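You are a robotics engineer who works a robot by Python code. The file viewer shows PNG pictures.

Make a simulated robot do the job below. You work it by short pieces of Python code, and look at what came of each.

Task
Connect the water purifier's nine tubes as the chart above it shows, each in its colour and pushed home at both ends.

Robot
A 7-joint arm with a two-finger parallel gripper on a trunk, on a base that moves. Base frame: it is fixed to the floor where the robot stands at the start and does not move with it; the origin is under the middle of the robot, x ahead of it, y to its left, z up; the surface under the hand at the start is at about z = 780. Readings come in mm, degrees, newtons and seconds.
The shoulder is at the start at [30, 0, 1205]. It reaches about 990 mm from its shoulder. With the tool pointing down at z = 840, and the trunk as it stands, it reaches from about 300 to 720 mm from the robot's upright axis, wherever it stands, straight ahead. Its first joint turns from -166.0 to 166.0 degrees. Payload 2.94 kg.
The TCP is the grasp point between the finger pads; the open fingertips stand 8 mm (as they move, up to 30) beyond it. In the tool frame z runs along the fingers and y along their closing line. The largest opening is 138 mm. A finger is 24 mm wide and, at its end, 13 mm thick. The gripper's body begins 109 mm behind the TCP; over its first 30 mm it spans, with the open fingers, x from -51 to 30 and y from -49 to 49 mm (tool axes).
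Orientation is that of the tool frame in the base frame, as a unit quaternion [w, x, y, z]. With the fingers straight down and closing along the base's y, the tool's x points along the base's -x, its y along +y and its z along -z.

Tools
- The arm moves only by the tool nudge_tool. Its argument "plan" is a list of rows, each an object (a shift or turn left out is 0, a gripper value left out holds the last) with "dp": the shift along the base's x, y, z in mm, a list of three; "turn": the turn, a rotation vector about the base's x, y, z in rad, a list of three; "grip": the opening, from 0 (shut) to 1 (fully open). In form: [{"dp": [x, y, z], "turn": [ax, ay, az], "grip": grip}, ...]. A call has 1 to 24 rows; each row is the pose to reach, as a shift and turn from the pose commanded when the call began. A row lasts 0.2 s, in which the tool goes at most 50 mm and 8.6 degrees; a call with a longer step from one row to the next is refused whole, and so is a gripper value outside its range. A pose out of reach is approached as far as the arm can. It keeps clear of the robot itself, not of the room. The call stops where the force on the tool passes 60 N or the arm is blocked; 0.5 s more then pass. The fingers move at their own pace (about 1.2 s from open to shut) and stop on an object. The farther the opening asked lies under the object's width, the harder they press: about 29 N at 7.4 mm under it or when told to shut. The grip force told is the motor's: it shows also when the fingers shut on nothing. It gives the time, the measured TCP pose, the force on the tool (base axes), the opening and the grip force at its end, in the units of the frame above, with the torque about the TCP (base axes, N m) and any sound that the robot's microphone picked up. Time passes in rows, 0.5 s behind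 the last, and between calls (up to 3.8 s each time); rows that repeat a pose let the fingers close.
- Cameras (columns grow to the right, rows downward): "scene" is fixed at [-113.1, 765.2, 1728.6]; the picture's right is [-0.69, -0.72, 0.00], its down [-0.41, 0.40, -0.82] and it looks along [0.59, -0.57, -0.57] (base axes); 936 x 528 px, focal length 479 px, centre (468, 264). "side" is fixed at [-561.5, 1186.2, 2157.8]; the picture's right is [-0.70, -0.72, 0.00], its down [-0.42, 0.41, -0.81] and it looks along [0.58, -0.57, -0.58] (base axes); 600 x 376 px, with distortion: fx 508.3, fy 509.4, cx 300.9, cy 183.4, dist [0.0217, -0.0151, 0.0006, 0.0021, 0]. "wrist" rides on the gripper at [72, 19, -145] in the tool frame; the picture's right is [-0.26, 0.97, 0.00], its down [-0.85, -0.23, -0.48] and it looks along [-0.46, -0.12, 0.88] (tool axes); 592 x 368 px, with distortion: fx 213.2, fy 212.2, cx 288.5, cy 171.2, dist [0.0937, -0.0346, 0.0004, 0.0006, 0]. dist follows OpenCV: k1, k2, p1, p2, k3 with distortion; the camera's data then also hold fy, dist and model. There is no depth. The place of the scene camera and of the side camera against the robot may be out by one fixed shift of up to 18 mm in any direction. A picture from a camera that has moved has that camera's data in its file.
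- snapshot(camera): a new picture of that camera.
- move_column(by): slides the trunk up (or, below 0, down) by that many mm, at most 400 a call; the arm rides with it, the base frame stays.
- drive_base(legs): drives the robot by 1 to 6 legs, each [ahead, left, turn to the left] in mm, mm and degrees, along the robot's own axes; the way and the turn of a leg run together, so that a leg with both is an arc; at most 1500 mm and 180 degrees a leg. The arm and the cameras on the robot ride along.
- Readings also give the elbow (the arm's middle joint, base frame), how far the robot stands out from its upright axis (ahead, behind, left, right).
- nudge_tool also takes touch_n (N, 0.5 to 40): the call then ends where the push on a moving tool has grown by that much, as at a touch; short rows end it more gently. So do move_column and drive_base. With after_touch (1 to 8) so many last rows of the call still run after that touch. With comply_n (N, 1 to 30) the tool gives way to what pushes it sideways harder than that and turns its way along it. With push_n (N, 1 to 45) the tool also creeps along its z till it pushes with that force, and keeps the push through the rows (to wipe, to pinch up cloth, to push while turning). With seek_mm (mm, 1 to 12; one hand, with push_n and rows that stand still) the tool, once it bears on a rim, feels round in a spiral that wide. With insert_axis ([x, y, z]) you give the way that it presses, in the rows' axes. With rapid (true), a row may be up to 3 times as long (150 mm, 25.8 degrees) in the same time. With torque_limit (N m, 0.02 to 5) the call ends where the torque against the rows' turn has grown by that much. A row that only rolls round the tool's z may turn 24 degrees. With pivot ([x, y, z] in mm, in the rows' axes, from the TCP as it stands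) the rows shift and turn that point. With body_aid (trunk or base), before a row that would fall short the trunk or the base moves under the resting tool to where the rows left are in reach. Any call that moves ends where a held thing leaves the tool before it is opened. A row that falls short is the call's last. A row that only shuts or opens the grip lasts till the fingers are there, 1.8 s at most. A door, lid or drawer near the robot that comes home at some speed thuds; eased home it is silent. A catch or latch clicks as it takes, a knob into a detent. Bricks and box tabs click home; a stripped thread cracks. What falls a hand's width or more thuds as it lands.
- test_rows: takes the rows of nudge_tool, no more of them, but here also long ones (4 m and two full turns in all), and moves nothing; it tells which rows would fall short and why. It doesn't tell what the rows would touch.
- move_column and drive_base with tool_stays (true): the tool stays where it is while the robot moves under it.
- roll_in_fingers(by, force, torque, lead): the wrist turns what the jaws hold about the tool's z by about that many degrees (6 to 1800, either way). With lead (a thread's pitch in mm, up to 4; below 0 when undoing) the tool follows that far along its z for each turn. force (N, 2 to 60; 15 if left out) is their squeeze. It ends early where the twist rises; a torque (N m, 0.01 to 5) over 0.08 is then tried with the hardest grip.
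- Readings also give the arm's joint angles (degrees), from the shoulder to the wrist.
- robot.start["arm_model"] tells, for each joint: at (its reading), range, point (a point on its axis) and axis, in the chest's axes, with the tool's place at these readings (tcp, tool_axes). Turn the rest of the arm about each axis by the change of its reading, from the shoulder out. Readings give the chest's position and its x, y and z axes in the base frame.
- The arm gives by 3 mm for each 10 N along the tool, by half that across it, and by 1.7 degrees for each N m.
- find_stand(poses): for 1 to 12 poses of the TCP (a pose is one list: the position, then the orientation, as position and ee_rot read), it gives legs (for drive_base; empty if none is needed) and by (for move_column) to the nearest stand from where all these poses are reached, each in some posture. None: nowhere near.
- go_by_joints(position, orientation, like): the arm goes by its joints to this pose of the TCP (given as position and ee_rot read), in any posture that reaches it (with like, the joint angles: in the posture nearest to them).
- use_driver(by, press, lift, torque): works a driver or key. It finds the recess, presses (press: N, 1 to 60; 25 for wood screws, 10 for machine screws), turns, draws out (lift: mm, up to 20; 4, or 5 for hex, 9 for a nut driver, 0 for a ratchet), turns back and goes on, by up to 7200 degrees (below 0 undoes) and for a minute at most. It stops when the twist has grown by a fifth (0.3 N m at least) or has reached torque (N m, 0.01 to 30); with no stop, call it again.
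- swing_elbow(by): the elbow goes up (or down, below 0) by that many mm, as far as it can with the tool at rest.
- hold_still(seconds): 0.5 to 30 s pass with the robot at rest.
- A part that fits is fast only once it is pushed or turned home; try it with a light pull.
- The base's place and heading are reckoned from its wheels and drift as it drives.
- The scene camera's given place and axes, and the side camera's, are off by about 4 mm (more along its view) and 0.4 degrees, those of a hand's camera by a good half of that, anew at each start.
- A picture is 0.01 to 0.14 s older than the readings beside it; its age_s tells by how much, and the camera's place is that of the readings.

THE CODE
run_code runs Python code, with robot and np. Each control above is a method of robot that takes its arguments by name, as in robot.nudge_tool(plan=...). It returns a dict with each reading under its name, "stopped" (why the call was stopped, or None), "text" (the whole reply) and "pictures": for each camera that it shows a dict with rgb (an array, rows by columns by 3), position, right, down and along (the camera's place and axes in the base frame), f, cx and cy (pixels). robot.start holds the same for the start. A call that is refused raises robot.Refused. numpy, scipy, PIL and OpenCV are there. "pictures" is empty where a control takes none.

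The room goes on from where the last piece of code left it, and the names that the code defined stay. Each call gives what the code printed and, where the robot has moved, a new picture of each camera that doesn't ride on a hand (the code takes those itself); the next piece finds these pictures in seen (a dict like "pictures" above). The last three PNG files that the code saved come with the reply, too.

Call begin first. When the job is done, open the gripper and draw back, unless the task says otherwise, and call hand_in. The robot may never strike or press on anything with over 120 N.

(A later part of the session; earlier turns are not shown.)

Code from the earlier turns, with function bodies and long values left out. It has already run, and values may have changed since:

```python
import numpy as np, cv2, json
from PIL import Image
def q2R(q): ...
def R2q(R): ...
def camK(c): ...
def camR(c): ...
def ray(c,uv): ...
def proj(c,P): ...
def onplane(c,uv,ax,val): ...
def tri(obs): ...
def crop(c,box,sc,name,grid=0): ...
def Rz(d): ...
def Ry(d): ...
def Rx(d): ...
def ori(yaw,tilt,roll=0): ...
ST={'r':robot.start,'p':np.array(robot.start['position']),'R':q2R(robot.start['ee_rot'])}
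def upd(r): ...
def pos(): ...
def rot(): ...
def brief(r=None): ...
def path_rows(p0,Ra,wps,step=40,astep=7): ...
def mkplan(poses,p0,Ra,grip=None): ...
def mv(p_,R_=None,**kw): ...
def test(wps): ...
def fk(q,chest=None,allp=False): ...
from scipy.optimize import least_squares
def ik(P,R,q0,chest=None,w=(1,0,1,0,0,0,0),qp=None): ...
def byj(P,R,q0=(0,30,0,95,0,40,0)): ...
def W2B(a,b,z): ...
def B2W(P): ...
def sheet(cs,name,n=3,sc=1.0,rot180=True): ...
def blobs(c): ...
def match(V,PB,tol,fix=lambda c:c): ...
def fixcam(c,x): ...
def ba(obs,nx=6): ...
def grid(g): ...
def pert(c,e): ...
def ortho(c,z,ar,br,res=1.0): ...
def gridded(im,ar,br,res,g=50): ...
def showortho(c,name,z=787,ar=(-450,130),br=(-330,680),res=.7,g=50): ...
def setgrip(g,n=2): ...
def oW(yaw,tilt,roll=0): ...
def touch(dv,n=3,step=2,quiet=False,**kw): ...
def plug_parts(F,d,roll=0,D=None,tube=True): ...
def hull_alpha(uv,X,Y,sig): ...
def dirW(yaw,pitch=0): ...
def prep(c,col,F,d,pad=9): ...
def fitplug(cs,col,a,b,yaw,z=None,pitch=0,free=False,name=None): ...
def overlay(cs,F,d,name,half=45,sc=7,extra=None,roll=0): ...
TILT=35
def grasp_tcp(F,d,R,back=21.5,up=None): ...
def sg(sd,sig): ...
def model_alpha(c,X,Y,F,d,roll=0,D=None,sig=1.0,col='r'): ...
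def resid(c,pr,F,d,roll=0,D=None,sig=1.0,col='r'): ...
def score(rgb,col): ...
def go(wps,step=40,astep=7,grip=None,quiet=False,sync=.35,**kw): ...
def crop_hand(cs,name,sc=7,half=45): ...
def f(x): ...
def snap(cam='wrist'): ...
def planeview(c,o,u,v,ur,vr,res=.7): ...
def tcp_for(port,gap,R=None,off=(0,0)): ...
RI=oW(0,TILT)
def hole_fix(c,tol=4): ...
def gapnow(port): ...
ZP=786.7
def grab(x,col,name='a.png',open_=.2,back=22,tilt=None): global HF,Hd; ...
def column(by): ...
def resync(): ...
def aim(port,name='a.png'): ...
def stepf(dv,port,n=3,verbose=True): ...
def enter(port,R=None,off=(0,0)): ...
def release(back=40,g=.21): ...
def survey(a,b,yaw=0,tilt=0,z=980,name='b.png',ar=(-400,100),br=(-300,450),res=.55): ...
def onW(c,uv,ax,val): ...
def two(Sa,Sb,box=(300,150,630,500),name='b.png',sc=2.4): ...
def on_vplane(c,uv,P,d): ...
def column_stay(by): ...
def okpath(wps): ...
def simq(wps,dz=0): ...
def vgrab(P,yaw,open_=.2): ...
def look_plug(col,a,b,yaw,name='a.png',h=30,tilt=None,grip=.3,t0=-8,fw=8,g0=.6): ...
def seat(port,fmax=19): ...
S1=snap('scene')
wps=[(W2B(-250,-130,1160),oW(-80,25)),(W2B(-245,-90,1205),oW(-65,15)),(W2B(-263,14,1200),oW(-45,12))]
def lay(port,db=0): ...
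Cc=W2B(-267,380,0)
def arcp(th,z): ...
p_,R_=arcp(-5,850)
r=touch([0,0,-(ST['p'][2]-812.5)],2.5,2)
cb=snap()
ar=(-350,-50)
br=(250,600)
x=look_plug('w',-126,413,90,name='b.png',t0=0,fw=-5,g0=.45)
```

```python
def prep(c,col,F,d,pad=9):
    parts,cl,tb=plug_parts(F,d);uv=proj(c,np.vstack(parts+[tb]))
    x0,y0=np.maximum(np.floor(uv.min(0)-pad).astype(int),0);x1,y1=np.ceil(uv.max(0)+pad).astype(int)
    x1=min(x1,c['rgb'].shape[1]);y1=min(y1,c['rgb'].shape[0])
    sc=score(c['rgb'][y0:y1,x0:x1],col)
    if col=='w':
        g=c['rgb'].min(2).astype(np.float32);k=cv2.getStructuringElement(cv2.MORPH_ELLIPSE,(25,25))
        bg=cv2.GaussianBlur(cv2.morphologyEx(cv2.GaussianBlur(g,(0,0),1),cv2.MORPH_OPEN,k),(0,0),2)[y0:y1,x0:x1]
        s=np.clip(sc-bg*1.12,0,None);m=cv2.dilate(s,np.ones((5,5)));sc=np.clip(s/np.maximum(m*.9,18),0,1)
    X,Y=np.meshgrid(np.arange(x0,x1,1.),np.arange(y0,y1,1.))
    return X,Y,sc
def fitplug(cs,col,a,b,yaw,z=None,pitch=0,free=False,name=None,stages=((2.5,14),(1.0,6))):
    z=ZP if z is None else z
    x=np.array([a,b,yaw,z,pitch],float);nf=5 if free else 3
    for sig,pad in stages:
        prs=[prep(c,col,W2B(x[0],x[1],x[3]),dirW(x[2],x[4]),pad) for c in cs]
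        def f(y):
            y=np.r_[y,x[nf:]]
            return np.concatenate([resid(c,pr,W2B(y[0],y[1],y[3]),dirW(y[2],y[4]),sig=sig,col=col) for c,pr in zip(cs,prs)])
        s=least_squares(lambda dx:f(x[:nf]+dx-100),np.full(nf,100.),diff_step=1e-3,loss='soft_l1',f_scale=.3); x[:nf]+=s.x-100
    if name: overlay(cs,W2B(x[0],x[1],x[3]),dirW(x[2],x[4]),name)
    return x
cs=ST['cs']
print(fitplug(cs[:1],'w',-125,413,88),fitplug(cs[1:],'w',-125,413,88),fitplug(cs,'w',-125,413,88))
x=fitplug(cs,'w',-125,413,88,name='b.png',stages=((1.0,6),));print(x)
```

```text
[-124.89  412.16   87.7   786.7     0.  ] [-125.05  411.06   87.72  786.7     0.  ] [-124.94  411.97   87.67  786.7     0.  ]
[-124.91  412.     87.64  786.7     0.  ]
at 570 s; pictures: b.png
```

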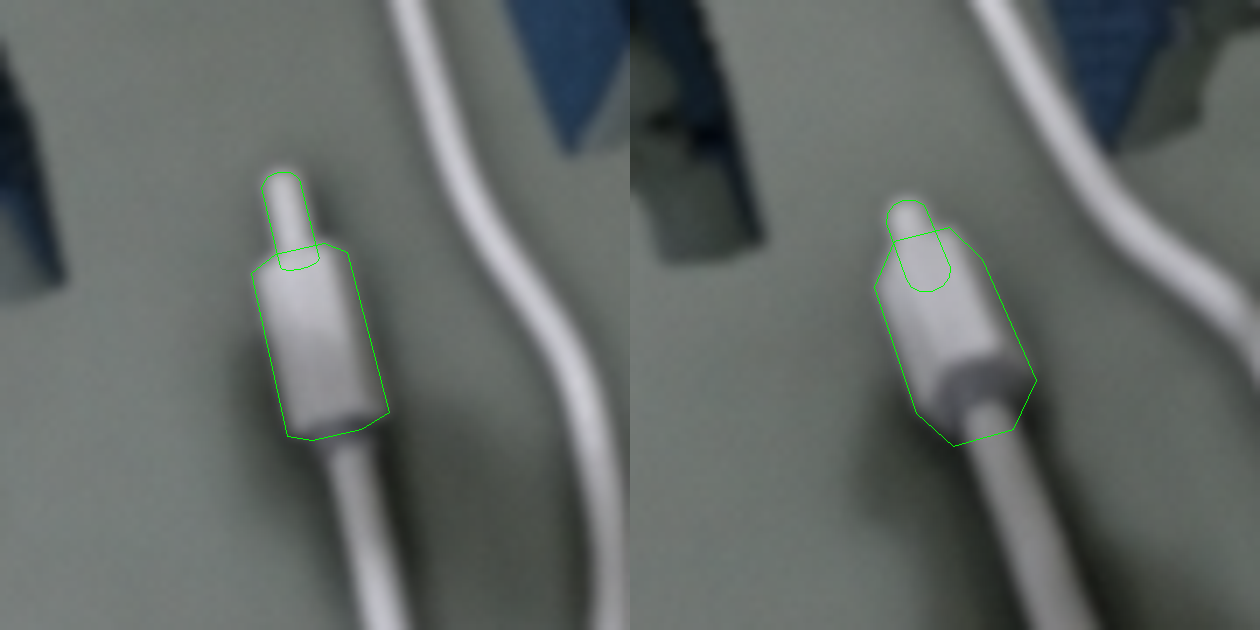

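```python
grab(x,'w',back=22.5,open_=.17)
mv(ST['p']+[0,0,25],step=10,quiet=True)
wps=[(W2B(-140,480,860),oW(90,TILT)),(W2B(-160,580,900),oW(90,TILT))]
assert okpath(wps);go(wps,step=15)
S1=snap('scene')
column(150)
wps=[(W2B(-185,510,1130),oW(90,30)),(W2B(-215,450,1240),oW(85,20))]
simq(wps);assert okpath(wps);go(wps,step=12,astep=3)
S2=snap('scene');two(S1,S2,box=(280,150,580,480),name='c.png')
```

```text
pos [602.2, 363.3, 811.0] F [0.7, -0.2, 0.9] gap 23.5 gf 0.0 q [3.2, 61.2, 45.7, 66.0, -6.2, 53.8, -74.5] stop stopped in row 8: the force on the tool changed by as much as was asked; the commanded pose now lies on the row's line, as far along as the tool got {}
touch height err 0.8616734794067042
pos [602.9, 364.2, 812.3] F [0.1, 0.3, 0.4] gap 15.0 gf 28.9 q [3.8, 60.9, 46.0, 66.9, -6.1, 53.0, -74.8] stop None {}
HF [-10.01   0.16  36.8 ]
pos [535.8, 552.5, 899.5] F [0.0, -0.7, -0.7] gap 15.0 gf 28.6 q [-21.0, 60.9, 43.2, 46.4, -7.3, 61.5, -58.5] stop None {}
pos [535.2, 550.9, 1048.9] F [0.9, -0.1, 0.4] gap 15.0 gf 28.6 q [-20.7, 61.0, 43.8, 46.8, -7.8, 61.3, -58.3] stop None {}
sim min j2 36 end [-34.  36.   0.  45.  17.  89. -60.]
pos [505.0, 414.0, 1239.3] F [0.6, -0.7, 0.1] gap 15.0 gf 29.2 q [-17.2, 40.0, 40.2, 44.4, -9.7, 89.0, -49.0] stop None {}
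at 588 s; pictures: scene, side, a.png, c.png
```

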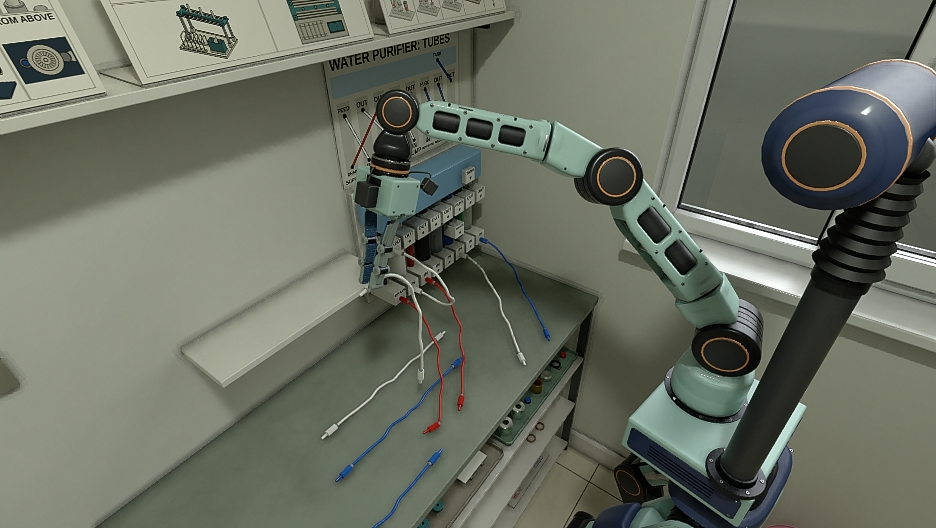

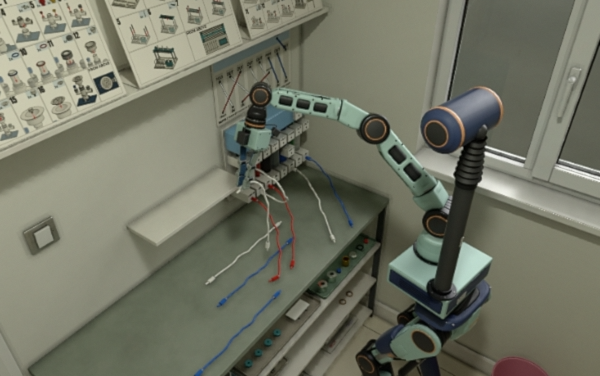

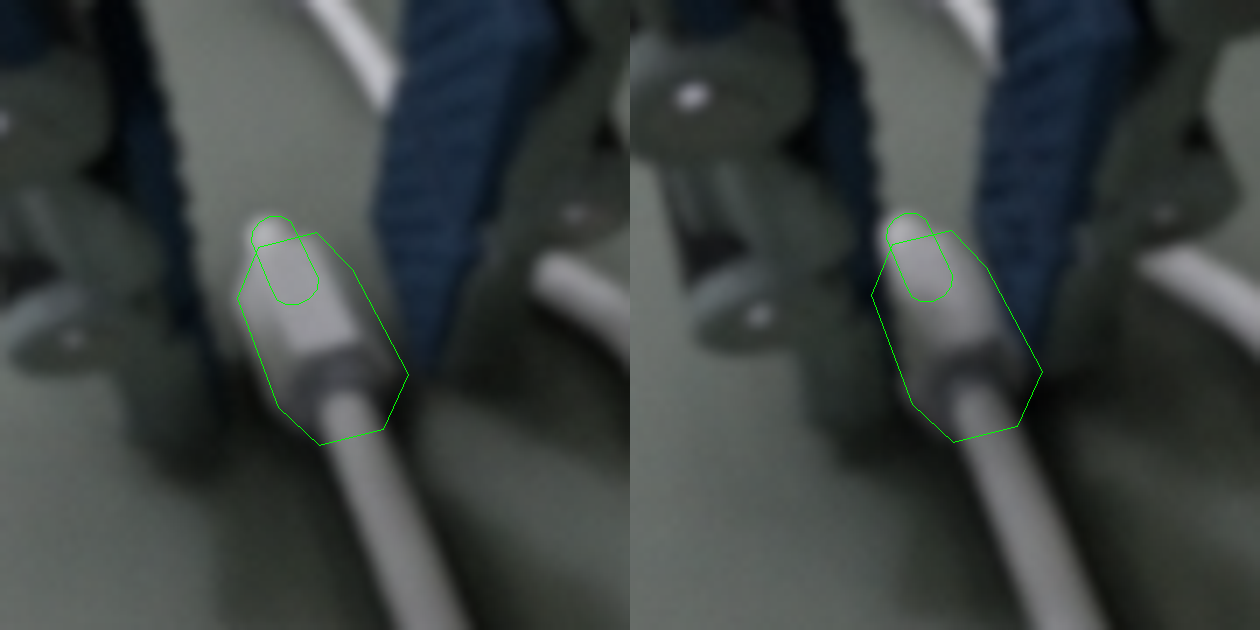

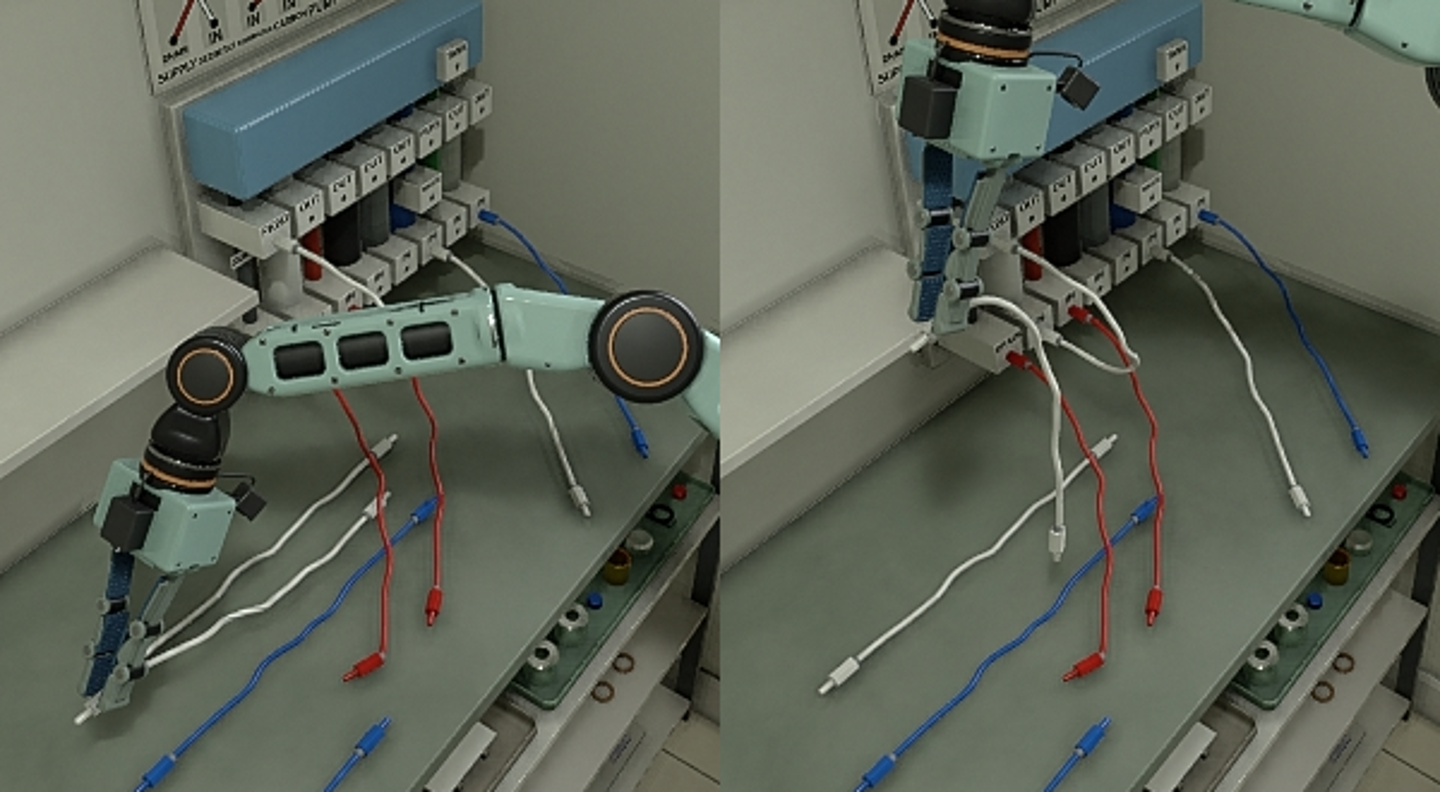

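```python
wps=[(W2B(-225,330,1240),oW(45,10)),(W2B(-205,200,1240),oW(0,10)),(W2B(-245,75,1225),oW(-45,10)),(W2B(-248,70,1200),oW(-45,12))]
assert simq(wps)>8 and okpath(wps);go(wps,step=12,astep=3)
robot.hold_still(seconds=4)
lay('B5',5)
```

```text
sim min j2 13 end [-8. 13. -0. 84. -8. 74. 45.]
pos [538.1, 33.6, 1200.4] F [0.3, 0.1, -0.7] gap 15.0 gf 28.8 q [-2.1, 13.0, 7.4, 84.8, -10.3, 73.6, 46.2] stop None {}
pos [595.3, -11.3, 1075.5] F [0.2, -0.4, 0.0] gap 15.0 gf 29.1 q [-6.7, 17.6, 3.0, 105.4, -37.5, 39.3, 70.2] stop None {}
pos [594.5, -10.9, 1076.8] F [-0.6, -0.1, 0.4] gap 15.0 gf 28.6 q [-3.7, 11.1, 6.5, 88.7, -27.3, 59.4, 54.6] stop None {}
pos [727.1, -31.8, 931.0] F [0.0, 0.5, -0.5] gap 15.0 gf 28.9 q [26.1, 34.2, 29.2, 84.8, -12.8, 30.6, -7.7] stop None {}
elbow [-560.19    6.6  1264.5 ]
holes 3 true-cmd in W [ 0.82 -0.75 -1.59]
at 617 s; pictures: scene, side, b.png, a.png
```

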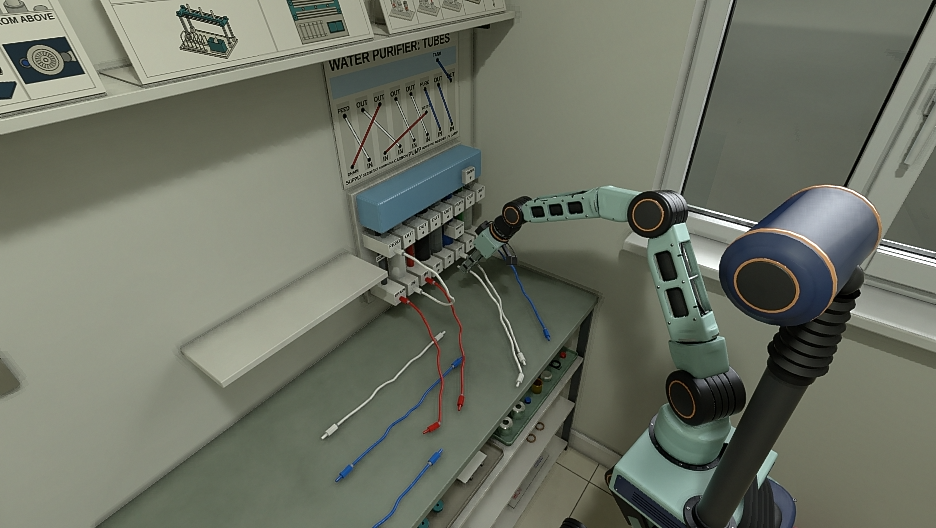

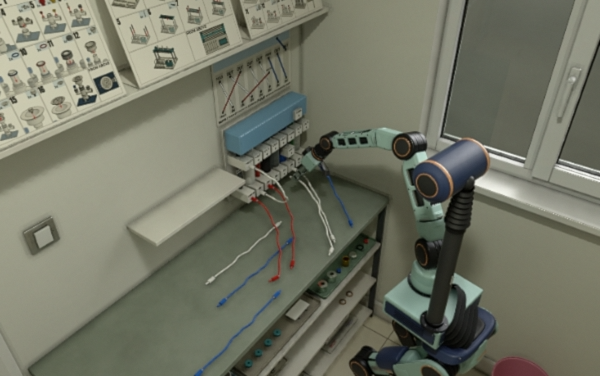

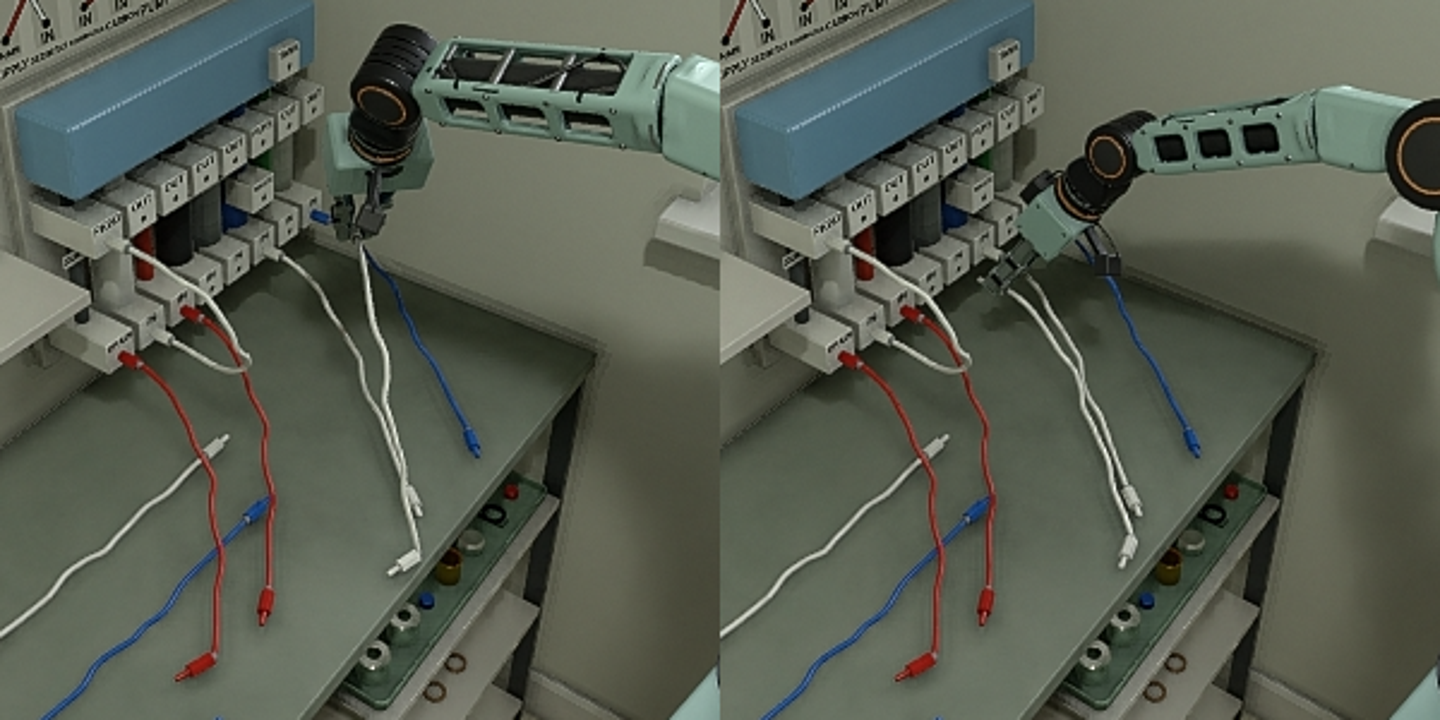

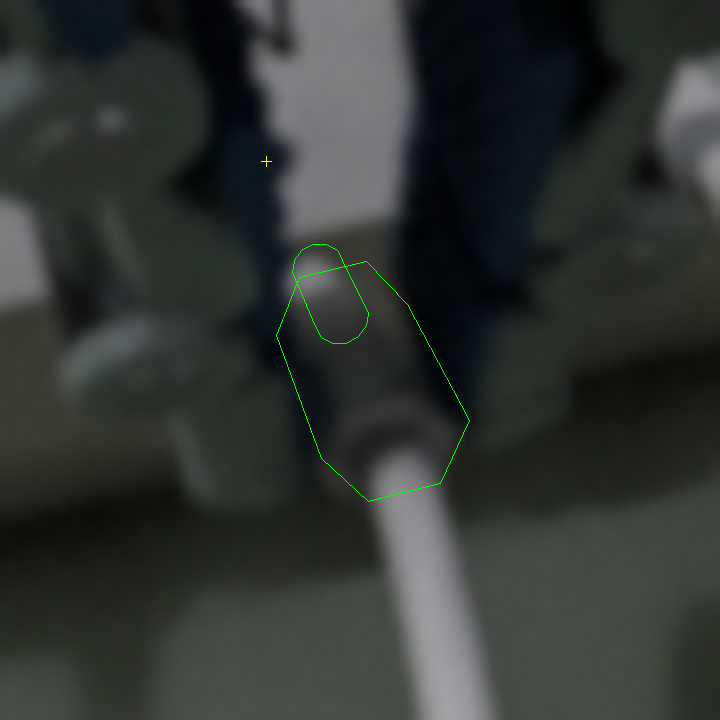

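```python
if enter('B5',off=(0,.3)) and seat('B5'):
    release(); crop_hand([ST['cr']],'c.png',6,70)
    mv(W2B(-200,0,1020),RI,step=20)
    r=upd(robot.swing_elbow(by=40)); brief(r)
    c=survey(-320,170,0,-5,z=980,br=(-150,600))
```

```text
first touch [-8.81 -2.09 -0.44] [ 0.9  -1.79 -0.6 ] True
push -8.8/4 -4.7/3 -3.5/6 -3.1/9 -2.6/11 -1.5/13 1.4/10* 1.7/13 1.7/15 1.7/19 1.8/24 side [-1.5 -0.1] gap 15.0
pull 8.5 N [ 1.8 -0.6 -0.3] [ 2.2 -1.   0.5] heard ['snap'] holds True
pos [750.0, -28.0, 965.0] F [0.4, -0.2, -0.3] gap 28.9 gf 0.1 q [23.2, 35.8, 28.3, 75.6, -12.5, 37.7, -7.6] stop None {}
pos [596.8, -27.2, 1018.8] F [-1.1, -1.1, -0.2] gap 28.9 gf 0.2 q [42.0, 8.7, 37.8, 104.7, 7.3, 34.7, -21.1] stop None {}
pos [597.0, -27.3, 1018.8] F [1.0, 0.1, 0.0] gap 28.9 gf 0.1 q [41.9, 8.8, 37.8, 104.5, 7.2, 34.8, -21.0] stop None {}
pos [450.1, 118.3, 981.1] F [-0.6, -0.1, 1.2] gap 137.5 gf 0.0 q [19.6, 17.1, 43.2, 94.7, -10.8, 77.9, 15.7] stop None {}
at 640 s; pictures: scene, side, c.png, b.png
```

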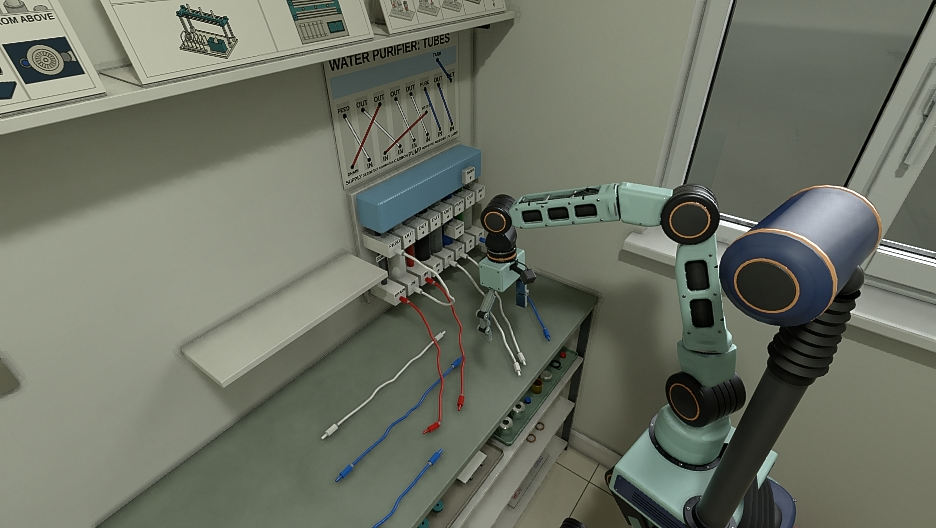

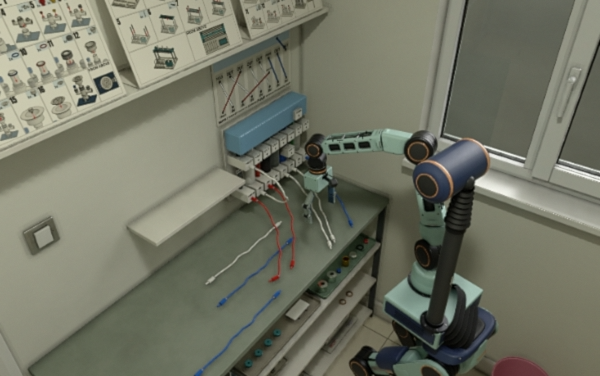

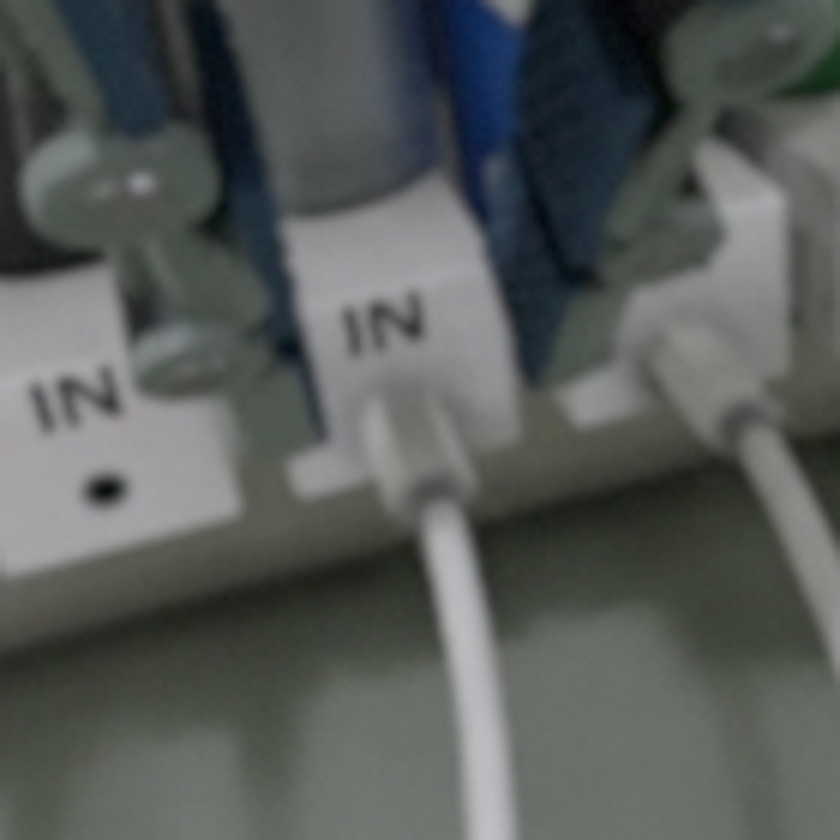

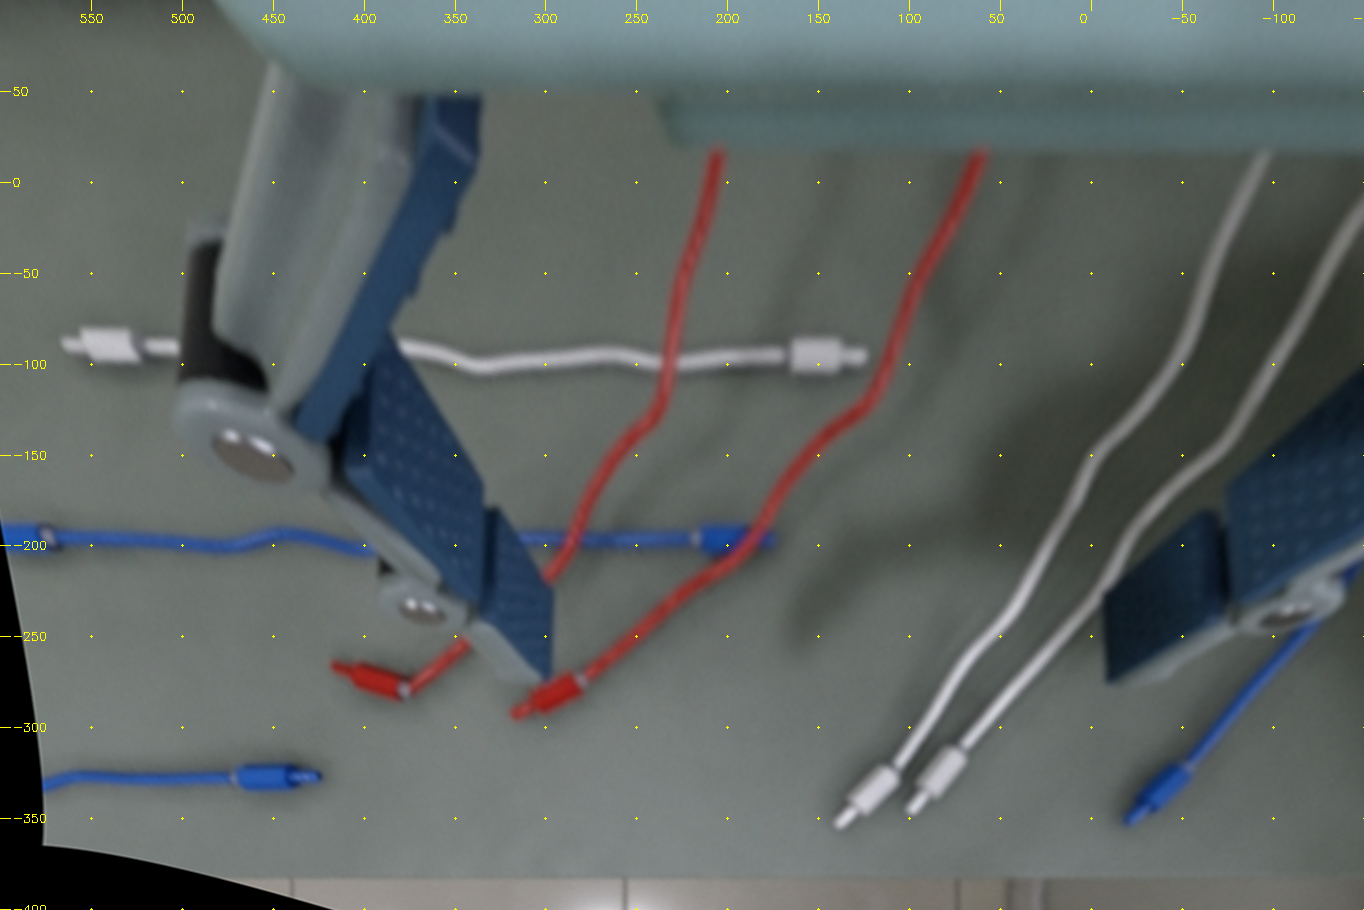

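```python
wps=[(W2B(-270,400,980),oW(60,25)),(W2B(-170,500,900),oW(65,TILT))]
assert okpath(wps);go(wps,grip=.35,step=30)
R_=oW(65,TILT);Cc=W2B(-89,536,ZP)
P_=grasp_tcp(Cc+15*dirW(65),dirW(65),R_,back=19)
mv(P_+[0,0,40],R_,step=20)
c=snap();x=fitplug([c],'w',-89,550,90,name='a.png');print(x)
assert np.hypot(x[0]+89,x[1]-550)<7
Cc=W2B(x[0],x[1],ZP)-15*dirW(x[2])
P_=grasp_tcp(Cc+15*dirW(65),dirW(65),R_,back=18)
mv(P_+[0,0,20],R_,grip=.29,quiet=True);mv(P_+[0,0,6],R_,step=8,quiet=True)
r=touch([0,0,-11],2.5,1.5); assert abs(pos()[2]-810)<3.5
mv(ST['p']+[0,0,1.5],sync=0,quiet=True);setgrip(0,3);brief()
z0=ST['p'][2]
mv(ST['p']+[0,0,20],step=10,quiet=True)
go([(W2B(-148,545,z0+20),oW(92,TILT)),(W2B(-148,545,z0+8),oW(92,TILT))],step=12,astep=4)
touch([0,0,-12],2,1.5);setgrip(.25,2); mv(ST['p']+[0,0,60],step=15)
c=snap();showortho(c,'b.png',z=ZP,ar=(-250,-20),br=(450,680),res=.3,g=20)
```

```text
pos [539.1, 471.7, 899.9] F [-0.1, 0.2, -0.4] gap 48.0 gf 0.0 q [-3.6, 46.7, 51.1, 80.8, -21.5, 37.6, -26.5] stop None {}
pos [608.9, 509.1, 851.3] F [0.2, -0.1, 0.1] gap 48.0 gf 0.1 q [-12.9, 61.4, 47.3, 57.9, -23.9, 44.4, -31.7] stop None {}
[-89.34 548.3   89.26 786.7    0.  ]
pos [610.1, 507.4, 810.8] F [0.2, 0.6, 1.3] gap 40.1 gf 0.1 q [-12.3, 64.1, 46.5, 60.2, -24.2, 39.5, -32.8] stop stopped in row 8: the force on the tool changed by as much as was asked; the commanded pose now lies on the row's line, as far along as the tool got {}
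pos [610.6, 506.7, 814.6] F [-0.5, -0.4, 0.8] gap 15.6 gf 29.6 q [-12.2, 64.0, 46.6, 60.1, -24.1, 39.8, -32.9] stop None {}
pos [553.8, 518.3, 822.1] F [0.4, 0.8, -0.7] gap 15.1 gf 28.7 q [-12.0, 69.6, 56.4, 52.6, -22.7, 56.9, -59.2] stop None {}
pos [553.3, 517.8, 814.3] F [-0.2, 0.2, 0.0] gap 15.1 gf 28.7 q [-11.9, 70.1, 56.1, 52.9, -22.8, 56.2, -59.4] stop stopped in row 7: the force on the tool changed by as much as was asked; the commanded pose now lies on the row's line, as far along as the tool got {}
pos [553.6, 518.6, 873.1] F [0.7, -0.8, 0.2] gap 34.7 gf 0.0 q [-13.0, 66.0, 56.8, 49.4, -21.2, 62.1, -58.0] stop None {}
at 657 s; pictures: scene, side, a.png, b.png
```

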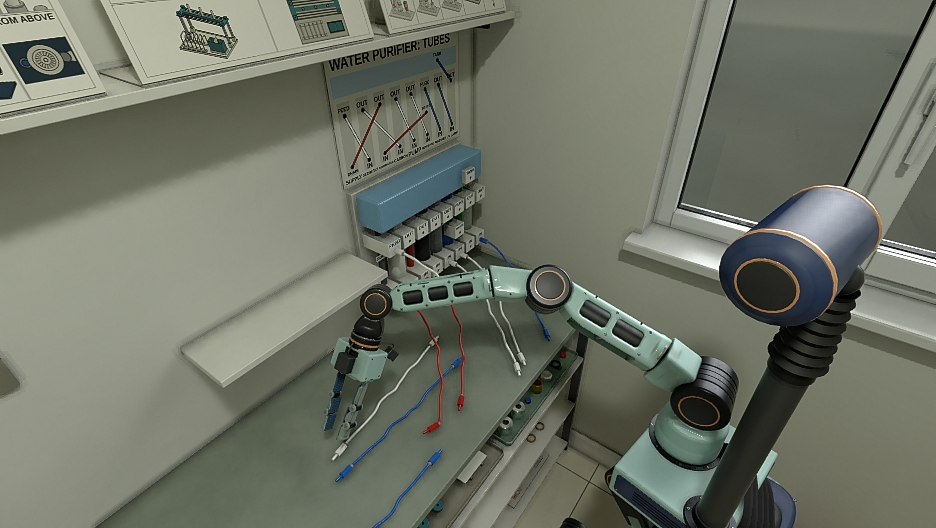

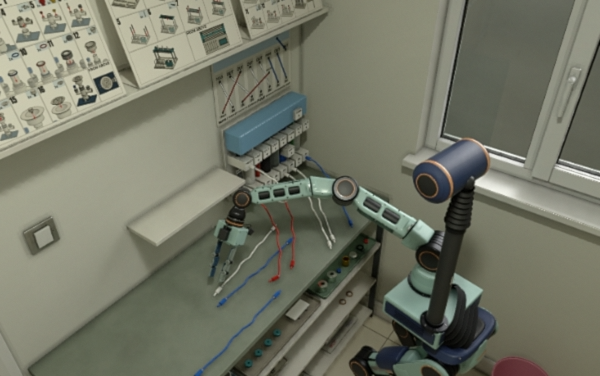

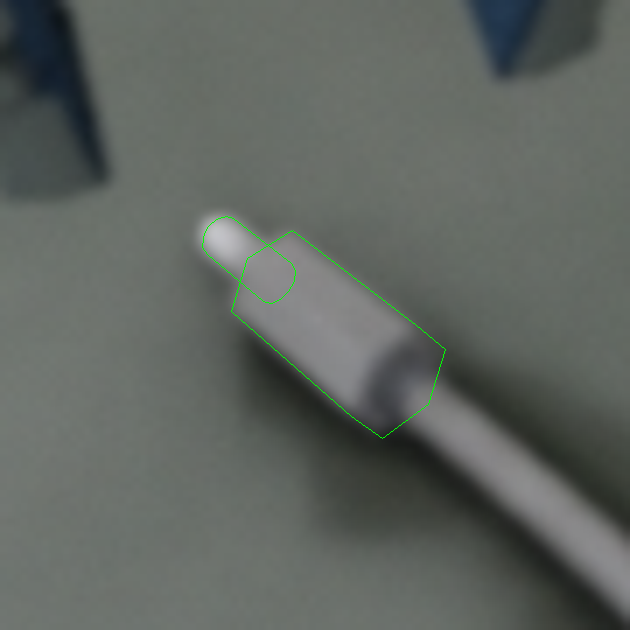

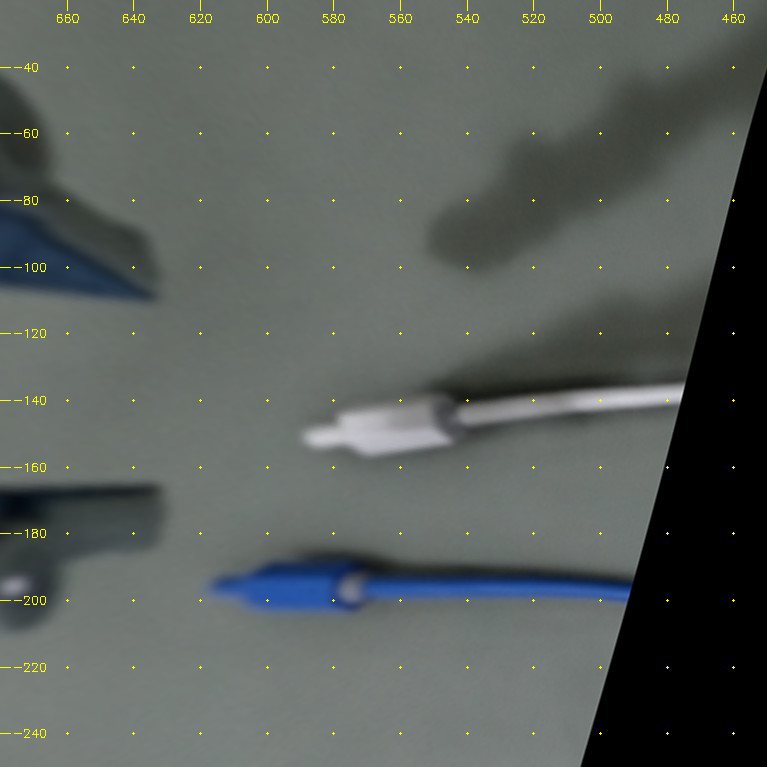

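```python
mv(W2B(-160,560,870),oW(30,20),grip=.6); ca=snap()
x=fitplug([ca],'w',-150,572,96);print(x)
R_=oW(x[2],TILT);mv(grasp_tcp(W2B(x[0],x[1],ZP),dirW(x[2]),R_,back=22)+[0,0,30],R_,grip=.3);cb=snap()
print(fitplug([cb],'w',*x[:3]),fitplug([ca,cb],'w',*x[:3],free=True))
x=fitplug([ca,cb],'w',*x[:3],name='b.png');print(x)
```

```text
pos [539.5, 530.0, 871.2] F [-0.5, -0.3, -0.4] gap 82.3 gf 0.0 q [-36.0, 52.1, 24.1, 55.8, -26.2, 56.6, 19.1] stop None {}
[-146.81  569.62   98.46  786.7     0.  ]
pos [559.4, 515.6, 842.0] F [0.6, -0.3, 0.0] gap 41.5 gf 0.1 q [-15.6, 72.2, 57.4, 40.4, -21.4, 68.4, -68.0] stop None {}
[-151.21  568.78   98.4   786.7     0.  ] [-150.05  567.87   96.11  791.35   -3.64]
[-148.08  569.6    95.08  786.7     0.  ]
at 662 s; pictures: scene, side, b.png
```

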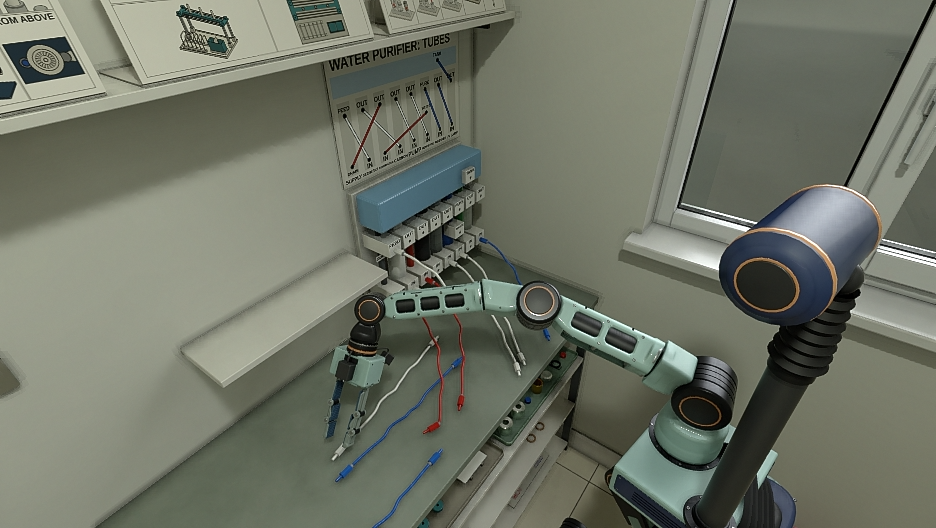

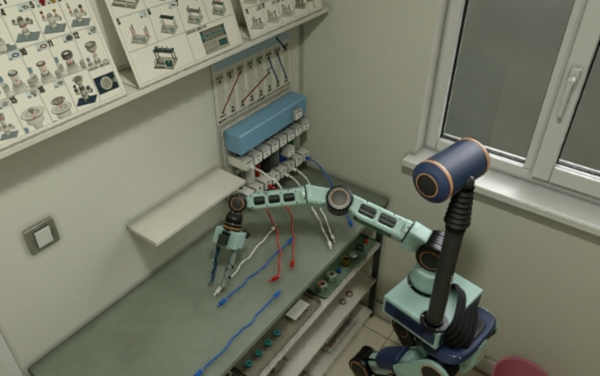

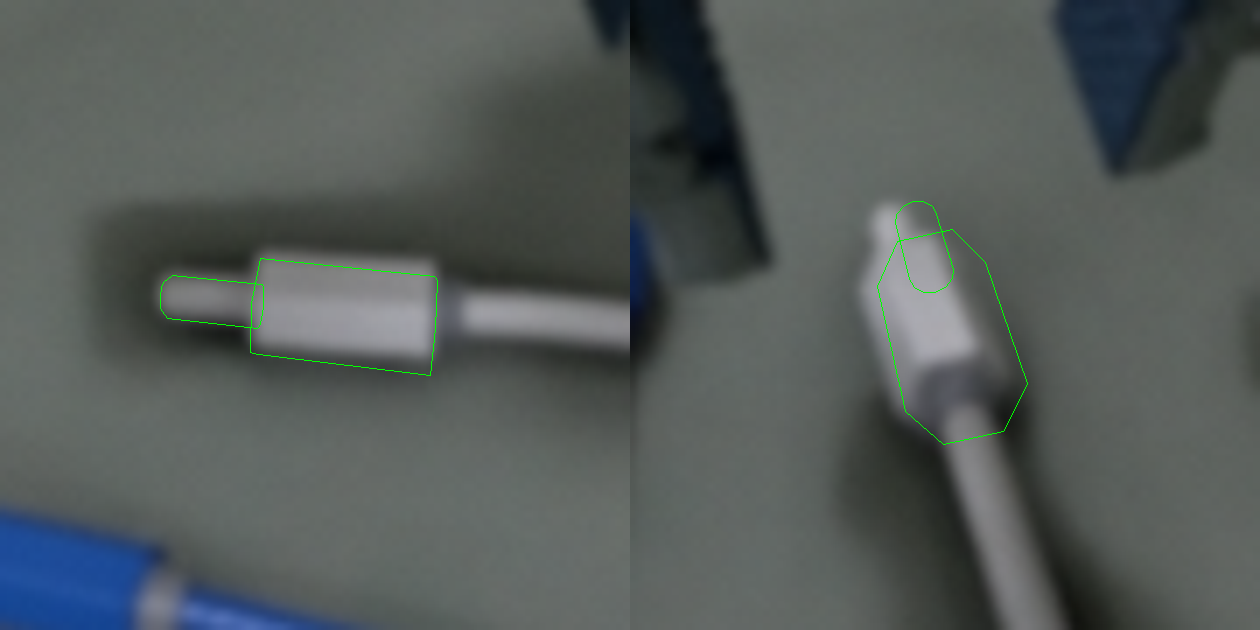

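```python
cs=[ca,cb]
mv(W2B(-170,560,850),oW(10,35),grip=.6); cs.append(snap())
mv(W2B(-150,555,860),oW(65,25),grip=.6); cs.append(snap())
def fit6(cs,col,x0,name=None):
    x=np.array(x0,float)
    prs=[prep(c,col,W2B(x[0],x[1],x[3]),dirW(x[2],x[4]),8) for c in cs];n=len(cs)
    def f(y):
        y=y-100;p_=x+y[:6];E=y[6:].reshape(n,3)
        return np.r_[np.concatenate([resid(c,pr,W2B(p_[0],p_[1],p_[3])+E[i],dirW(p_[2],p_[4]),roll=p_[5],col=col) for i,(c,pr) in enumerate(zip(cs,prs))]),E.ravel()*.6]
    s=least_squares(f,np.full(6+3*n,100.),diff_step=1e-3);y=s.x-100;x=x+y[:6];print('view offsets',y[6:].reshape(n,3).round(1).tolist(),'cost',round(s.cost,1))
    if name: overlay(cs,W2B(x[0],x[1],x[3]),dirW(x[2],x[4]),name,roll=x[5],sc=5)
    return x
for r0 in (5,25):
    x6=fit6(cs,'w',[-150,568.5,98,788,0,r0],'b.png');print(x6)
```

```text
pos [528.7, 528.6, 849.4] F [0.7, -0.7, 0.5] gap 83.0 gf 0.1 q [-57.9, 44.0, -7.1, 76.8, -25.8, 32.4, 52.4] stop None {}
pos [547.6, 526.9, 860.3] F [-0.7, -1.0, 0.4] gap 83.0 gf 0.1 q [-24.5, 54.8, 34.3, 57.7, -16.9, 51.9, -26.6] stop None {}
view offsets [[1.8, -0.9, 1.3], [-4.2, 0.5, -0.5], [2.8, -1.6, 0.5], [-0.2, 1.6, -1.2]] cost 306.4
[-147.53  571.17   98.95  784.08    1.34   -1.37]
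view offsets [[1.8, -0.9, 1.3], [-4.2, 0.4, -0.5], [2.9, -1.5, 0.5], [-0.2, 1.7, -1.2]] cost 306.4
[-147.5   571.14   99.03  783.97    1.47   -1.38]
at 667 s; pictures: scene, side, b.png
```

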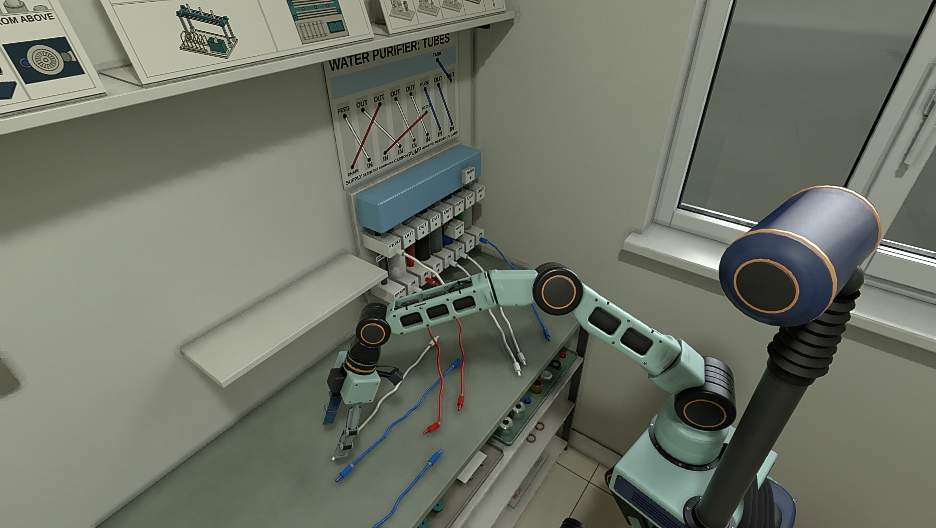

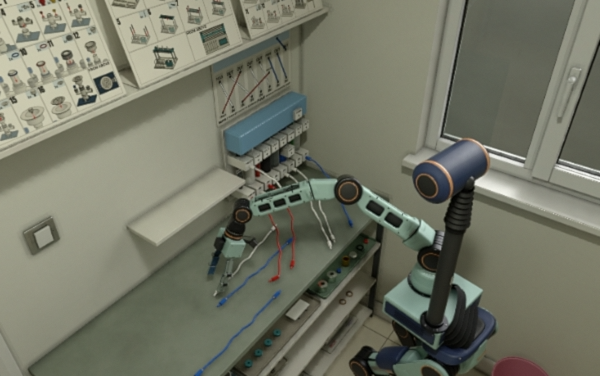

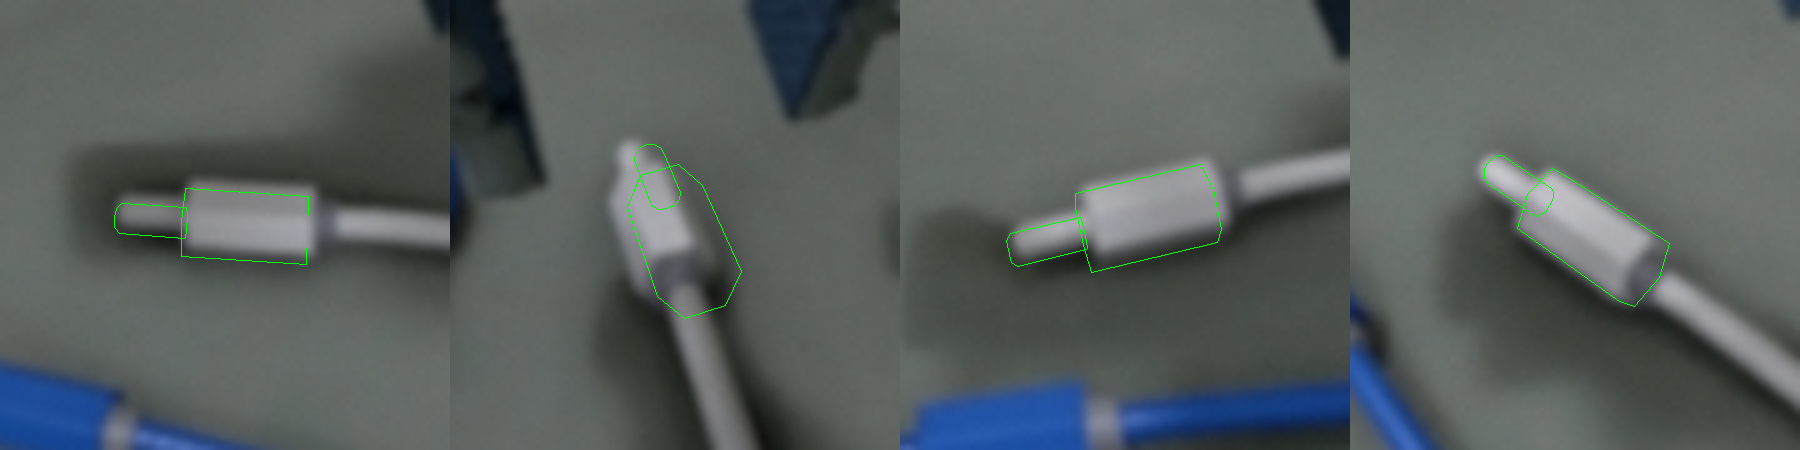

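```python
x=np.array([-149.5,569.3,98.5])
R_=oW(x[2],TILT);mv(grasp_tcp(W2B(x[0],x[1],ZP),dirW(x[2]),R_,back=22)+[0,0,35],R_,grip=.3)
cb=snap();print(fitplug([cb],'w',*x[:3]))
grab(x,'w',back=22.5,open_=.22)
mv(ST['p']+[0,0,25],step=10,quiet=True)
wps=[(W2B(-170,590,900),oW(95,TILT))]
assert okpath(wps);go(wps,step=15)
S1=snap('scene')
column(150)
wps=[(W2B(-185,510,1130),oW(90,30)),(W2B(-215,450,1240),oW(85,20))]
simq(wps);assert okpath(wps);go(wps,step=12,astep=3)
S2=snap('scene');two(S1,S2,box=(280,150,580,480),name='c.png')
```

```text
pos [555.6, 517.4, 847.3] F [0.0, 0.4, -0.2] gap 41.0 gf 0.1 q [-17.2, 69.3, 49.8, 41.0, -13.3, 67.6, -69.8] stop None {}
[-150.47  569.13   98.51  786.7     0.  ]
pos [557.1, 515.1, 811.0] F [0.2, 0.0, 1.4] gap 29.8 gf 0.1 q [-16.5, 71.5, 49.2, 43.2, -13.4, 64.2, -71.3] stop stopped in row 8: the force on the tool changed by as much as was asked; the commanded pose now lies on the row's line, as far along as the tool got {}
touch height err 0.8616734794067042
pos [556.8, 514.4, 811.6] F [-0.4, 0.2, -1.0] gap 15.4 gf 28.9 q [-16.5, 71.5, 49.2, 43.0, -13.4, 64.4, -71.4] stop None {}
HF [-9.78 -0.05 36.69]
pos [522.8, 557.4, 900.8] F [0.8, -0.3, 0.0] gap 15.4 gf 28.9 q [-21.7, 63.8, 48.3, 42.3, -12.3, 66.5, -60.8] stop None {}
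pos [522.3, 557.9, 1049.3] F [0.3, 0.5, 0.1] gap 15.4 gf 28.7 q [-21.2, 64.0, 49.4, 42.8, -13.3, 66.2, -60.5] stop None {}
sim min j2 36 end [-34.  36.   0.  45.  17.  89. -60.]
pos [504.1, 412.2, 1240.3] F [-0.3, 0.5, -1.3] gap 15.4 gf 29.4 q [-14.8, 40.4, 45.4, 45.9, -13.3, 88.3, -47.4] stop None {}
at 683 s; pictures: scene, side, a.png, c.png
```

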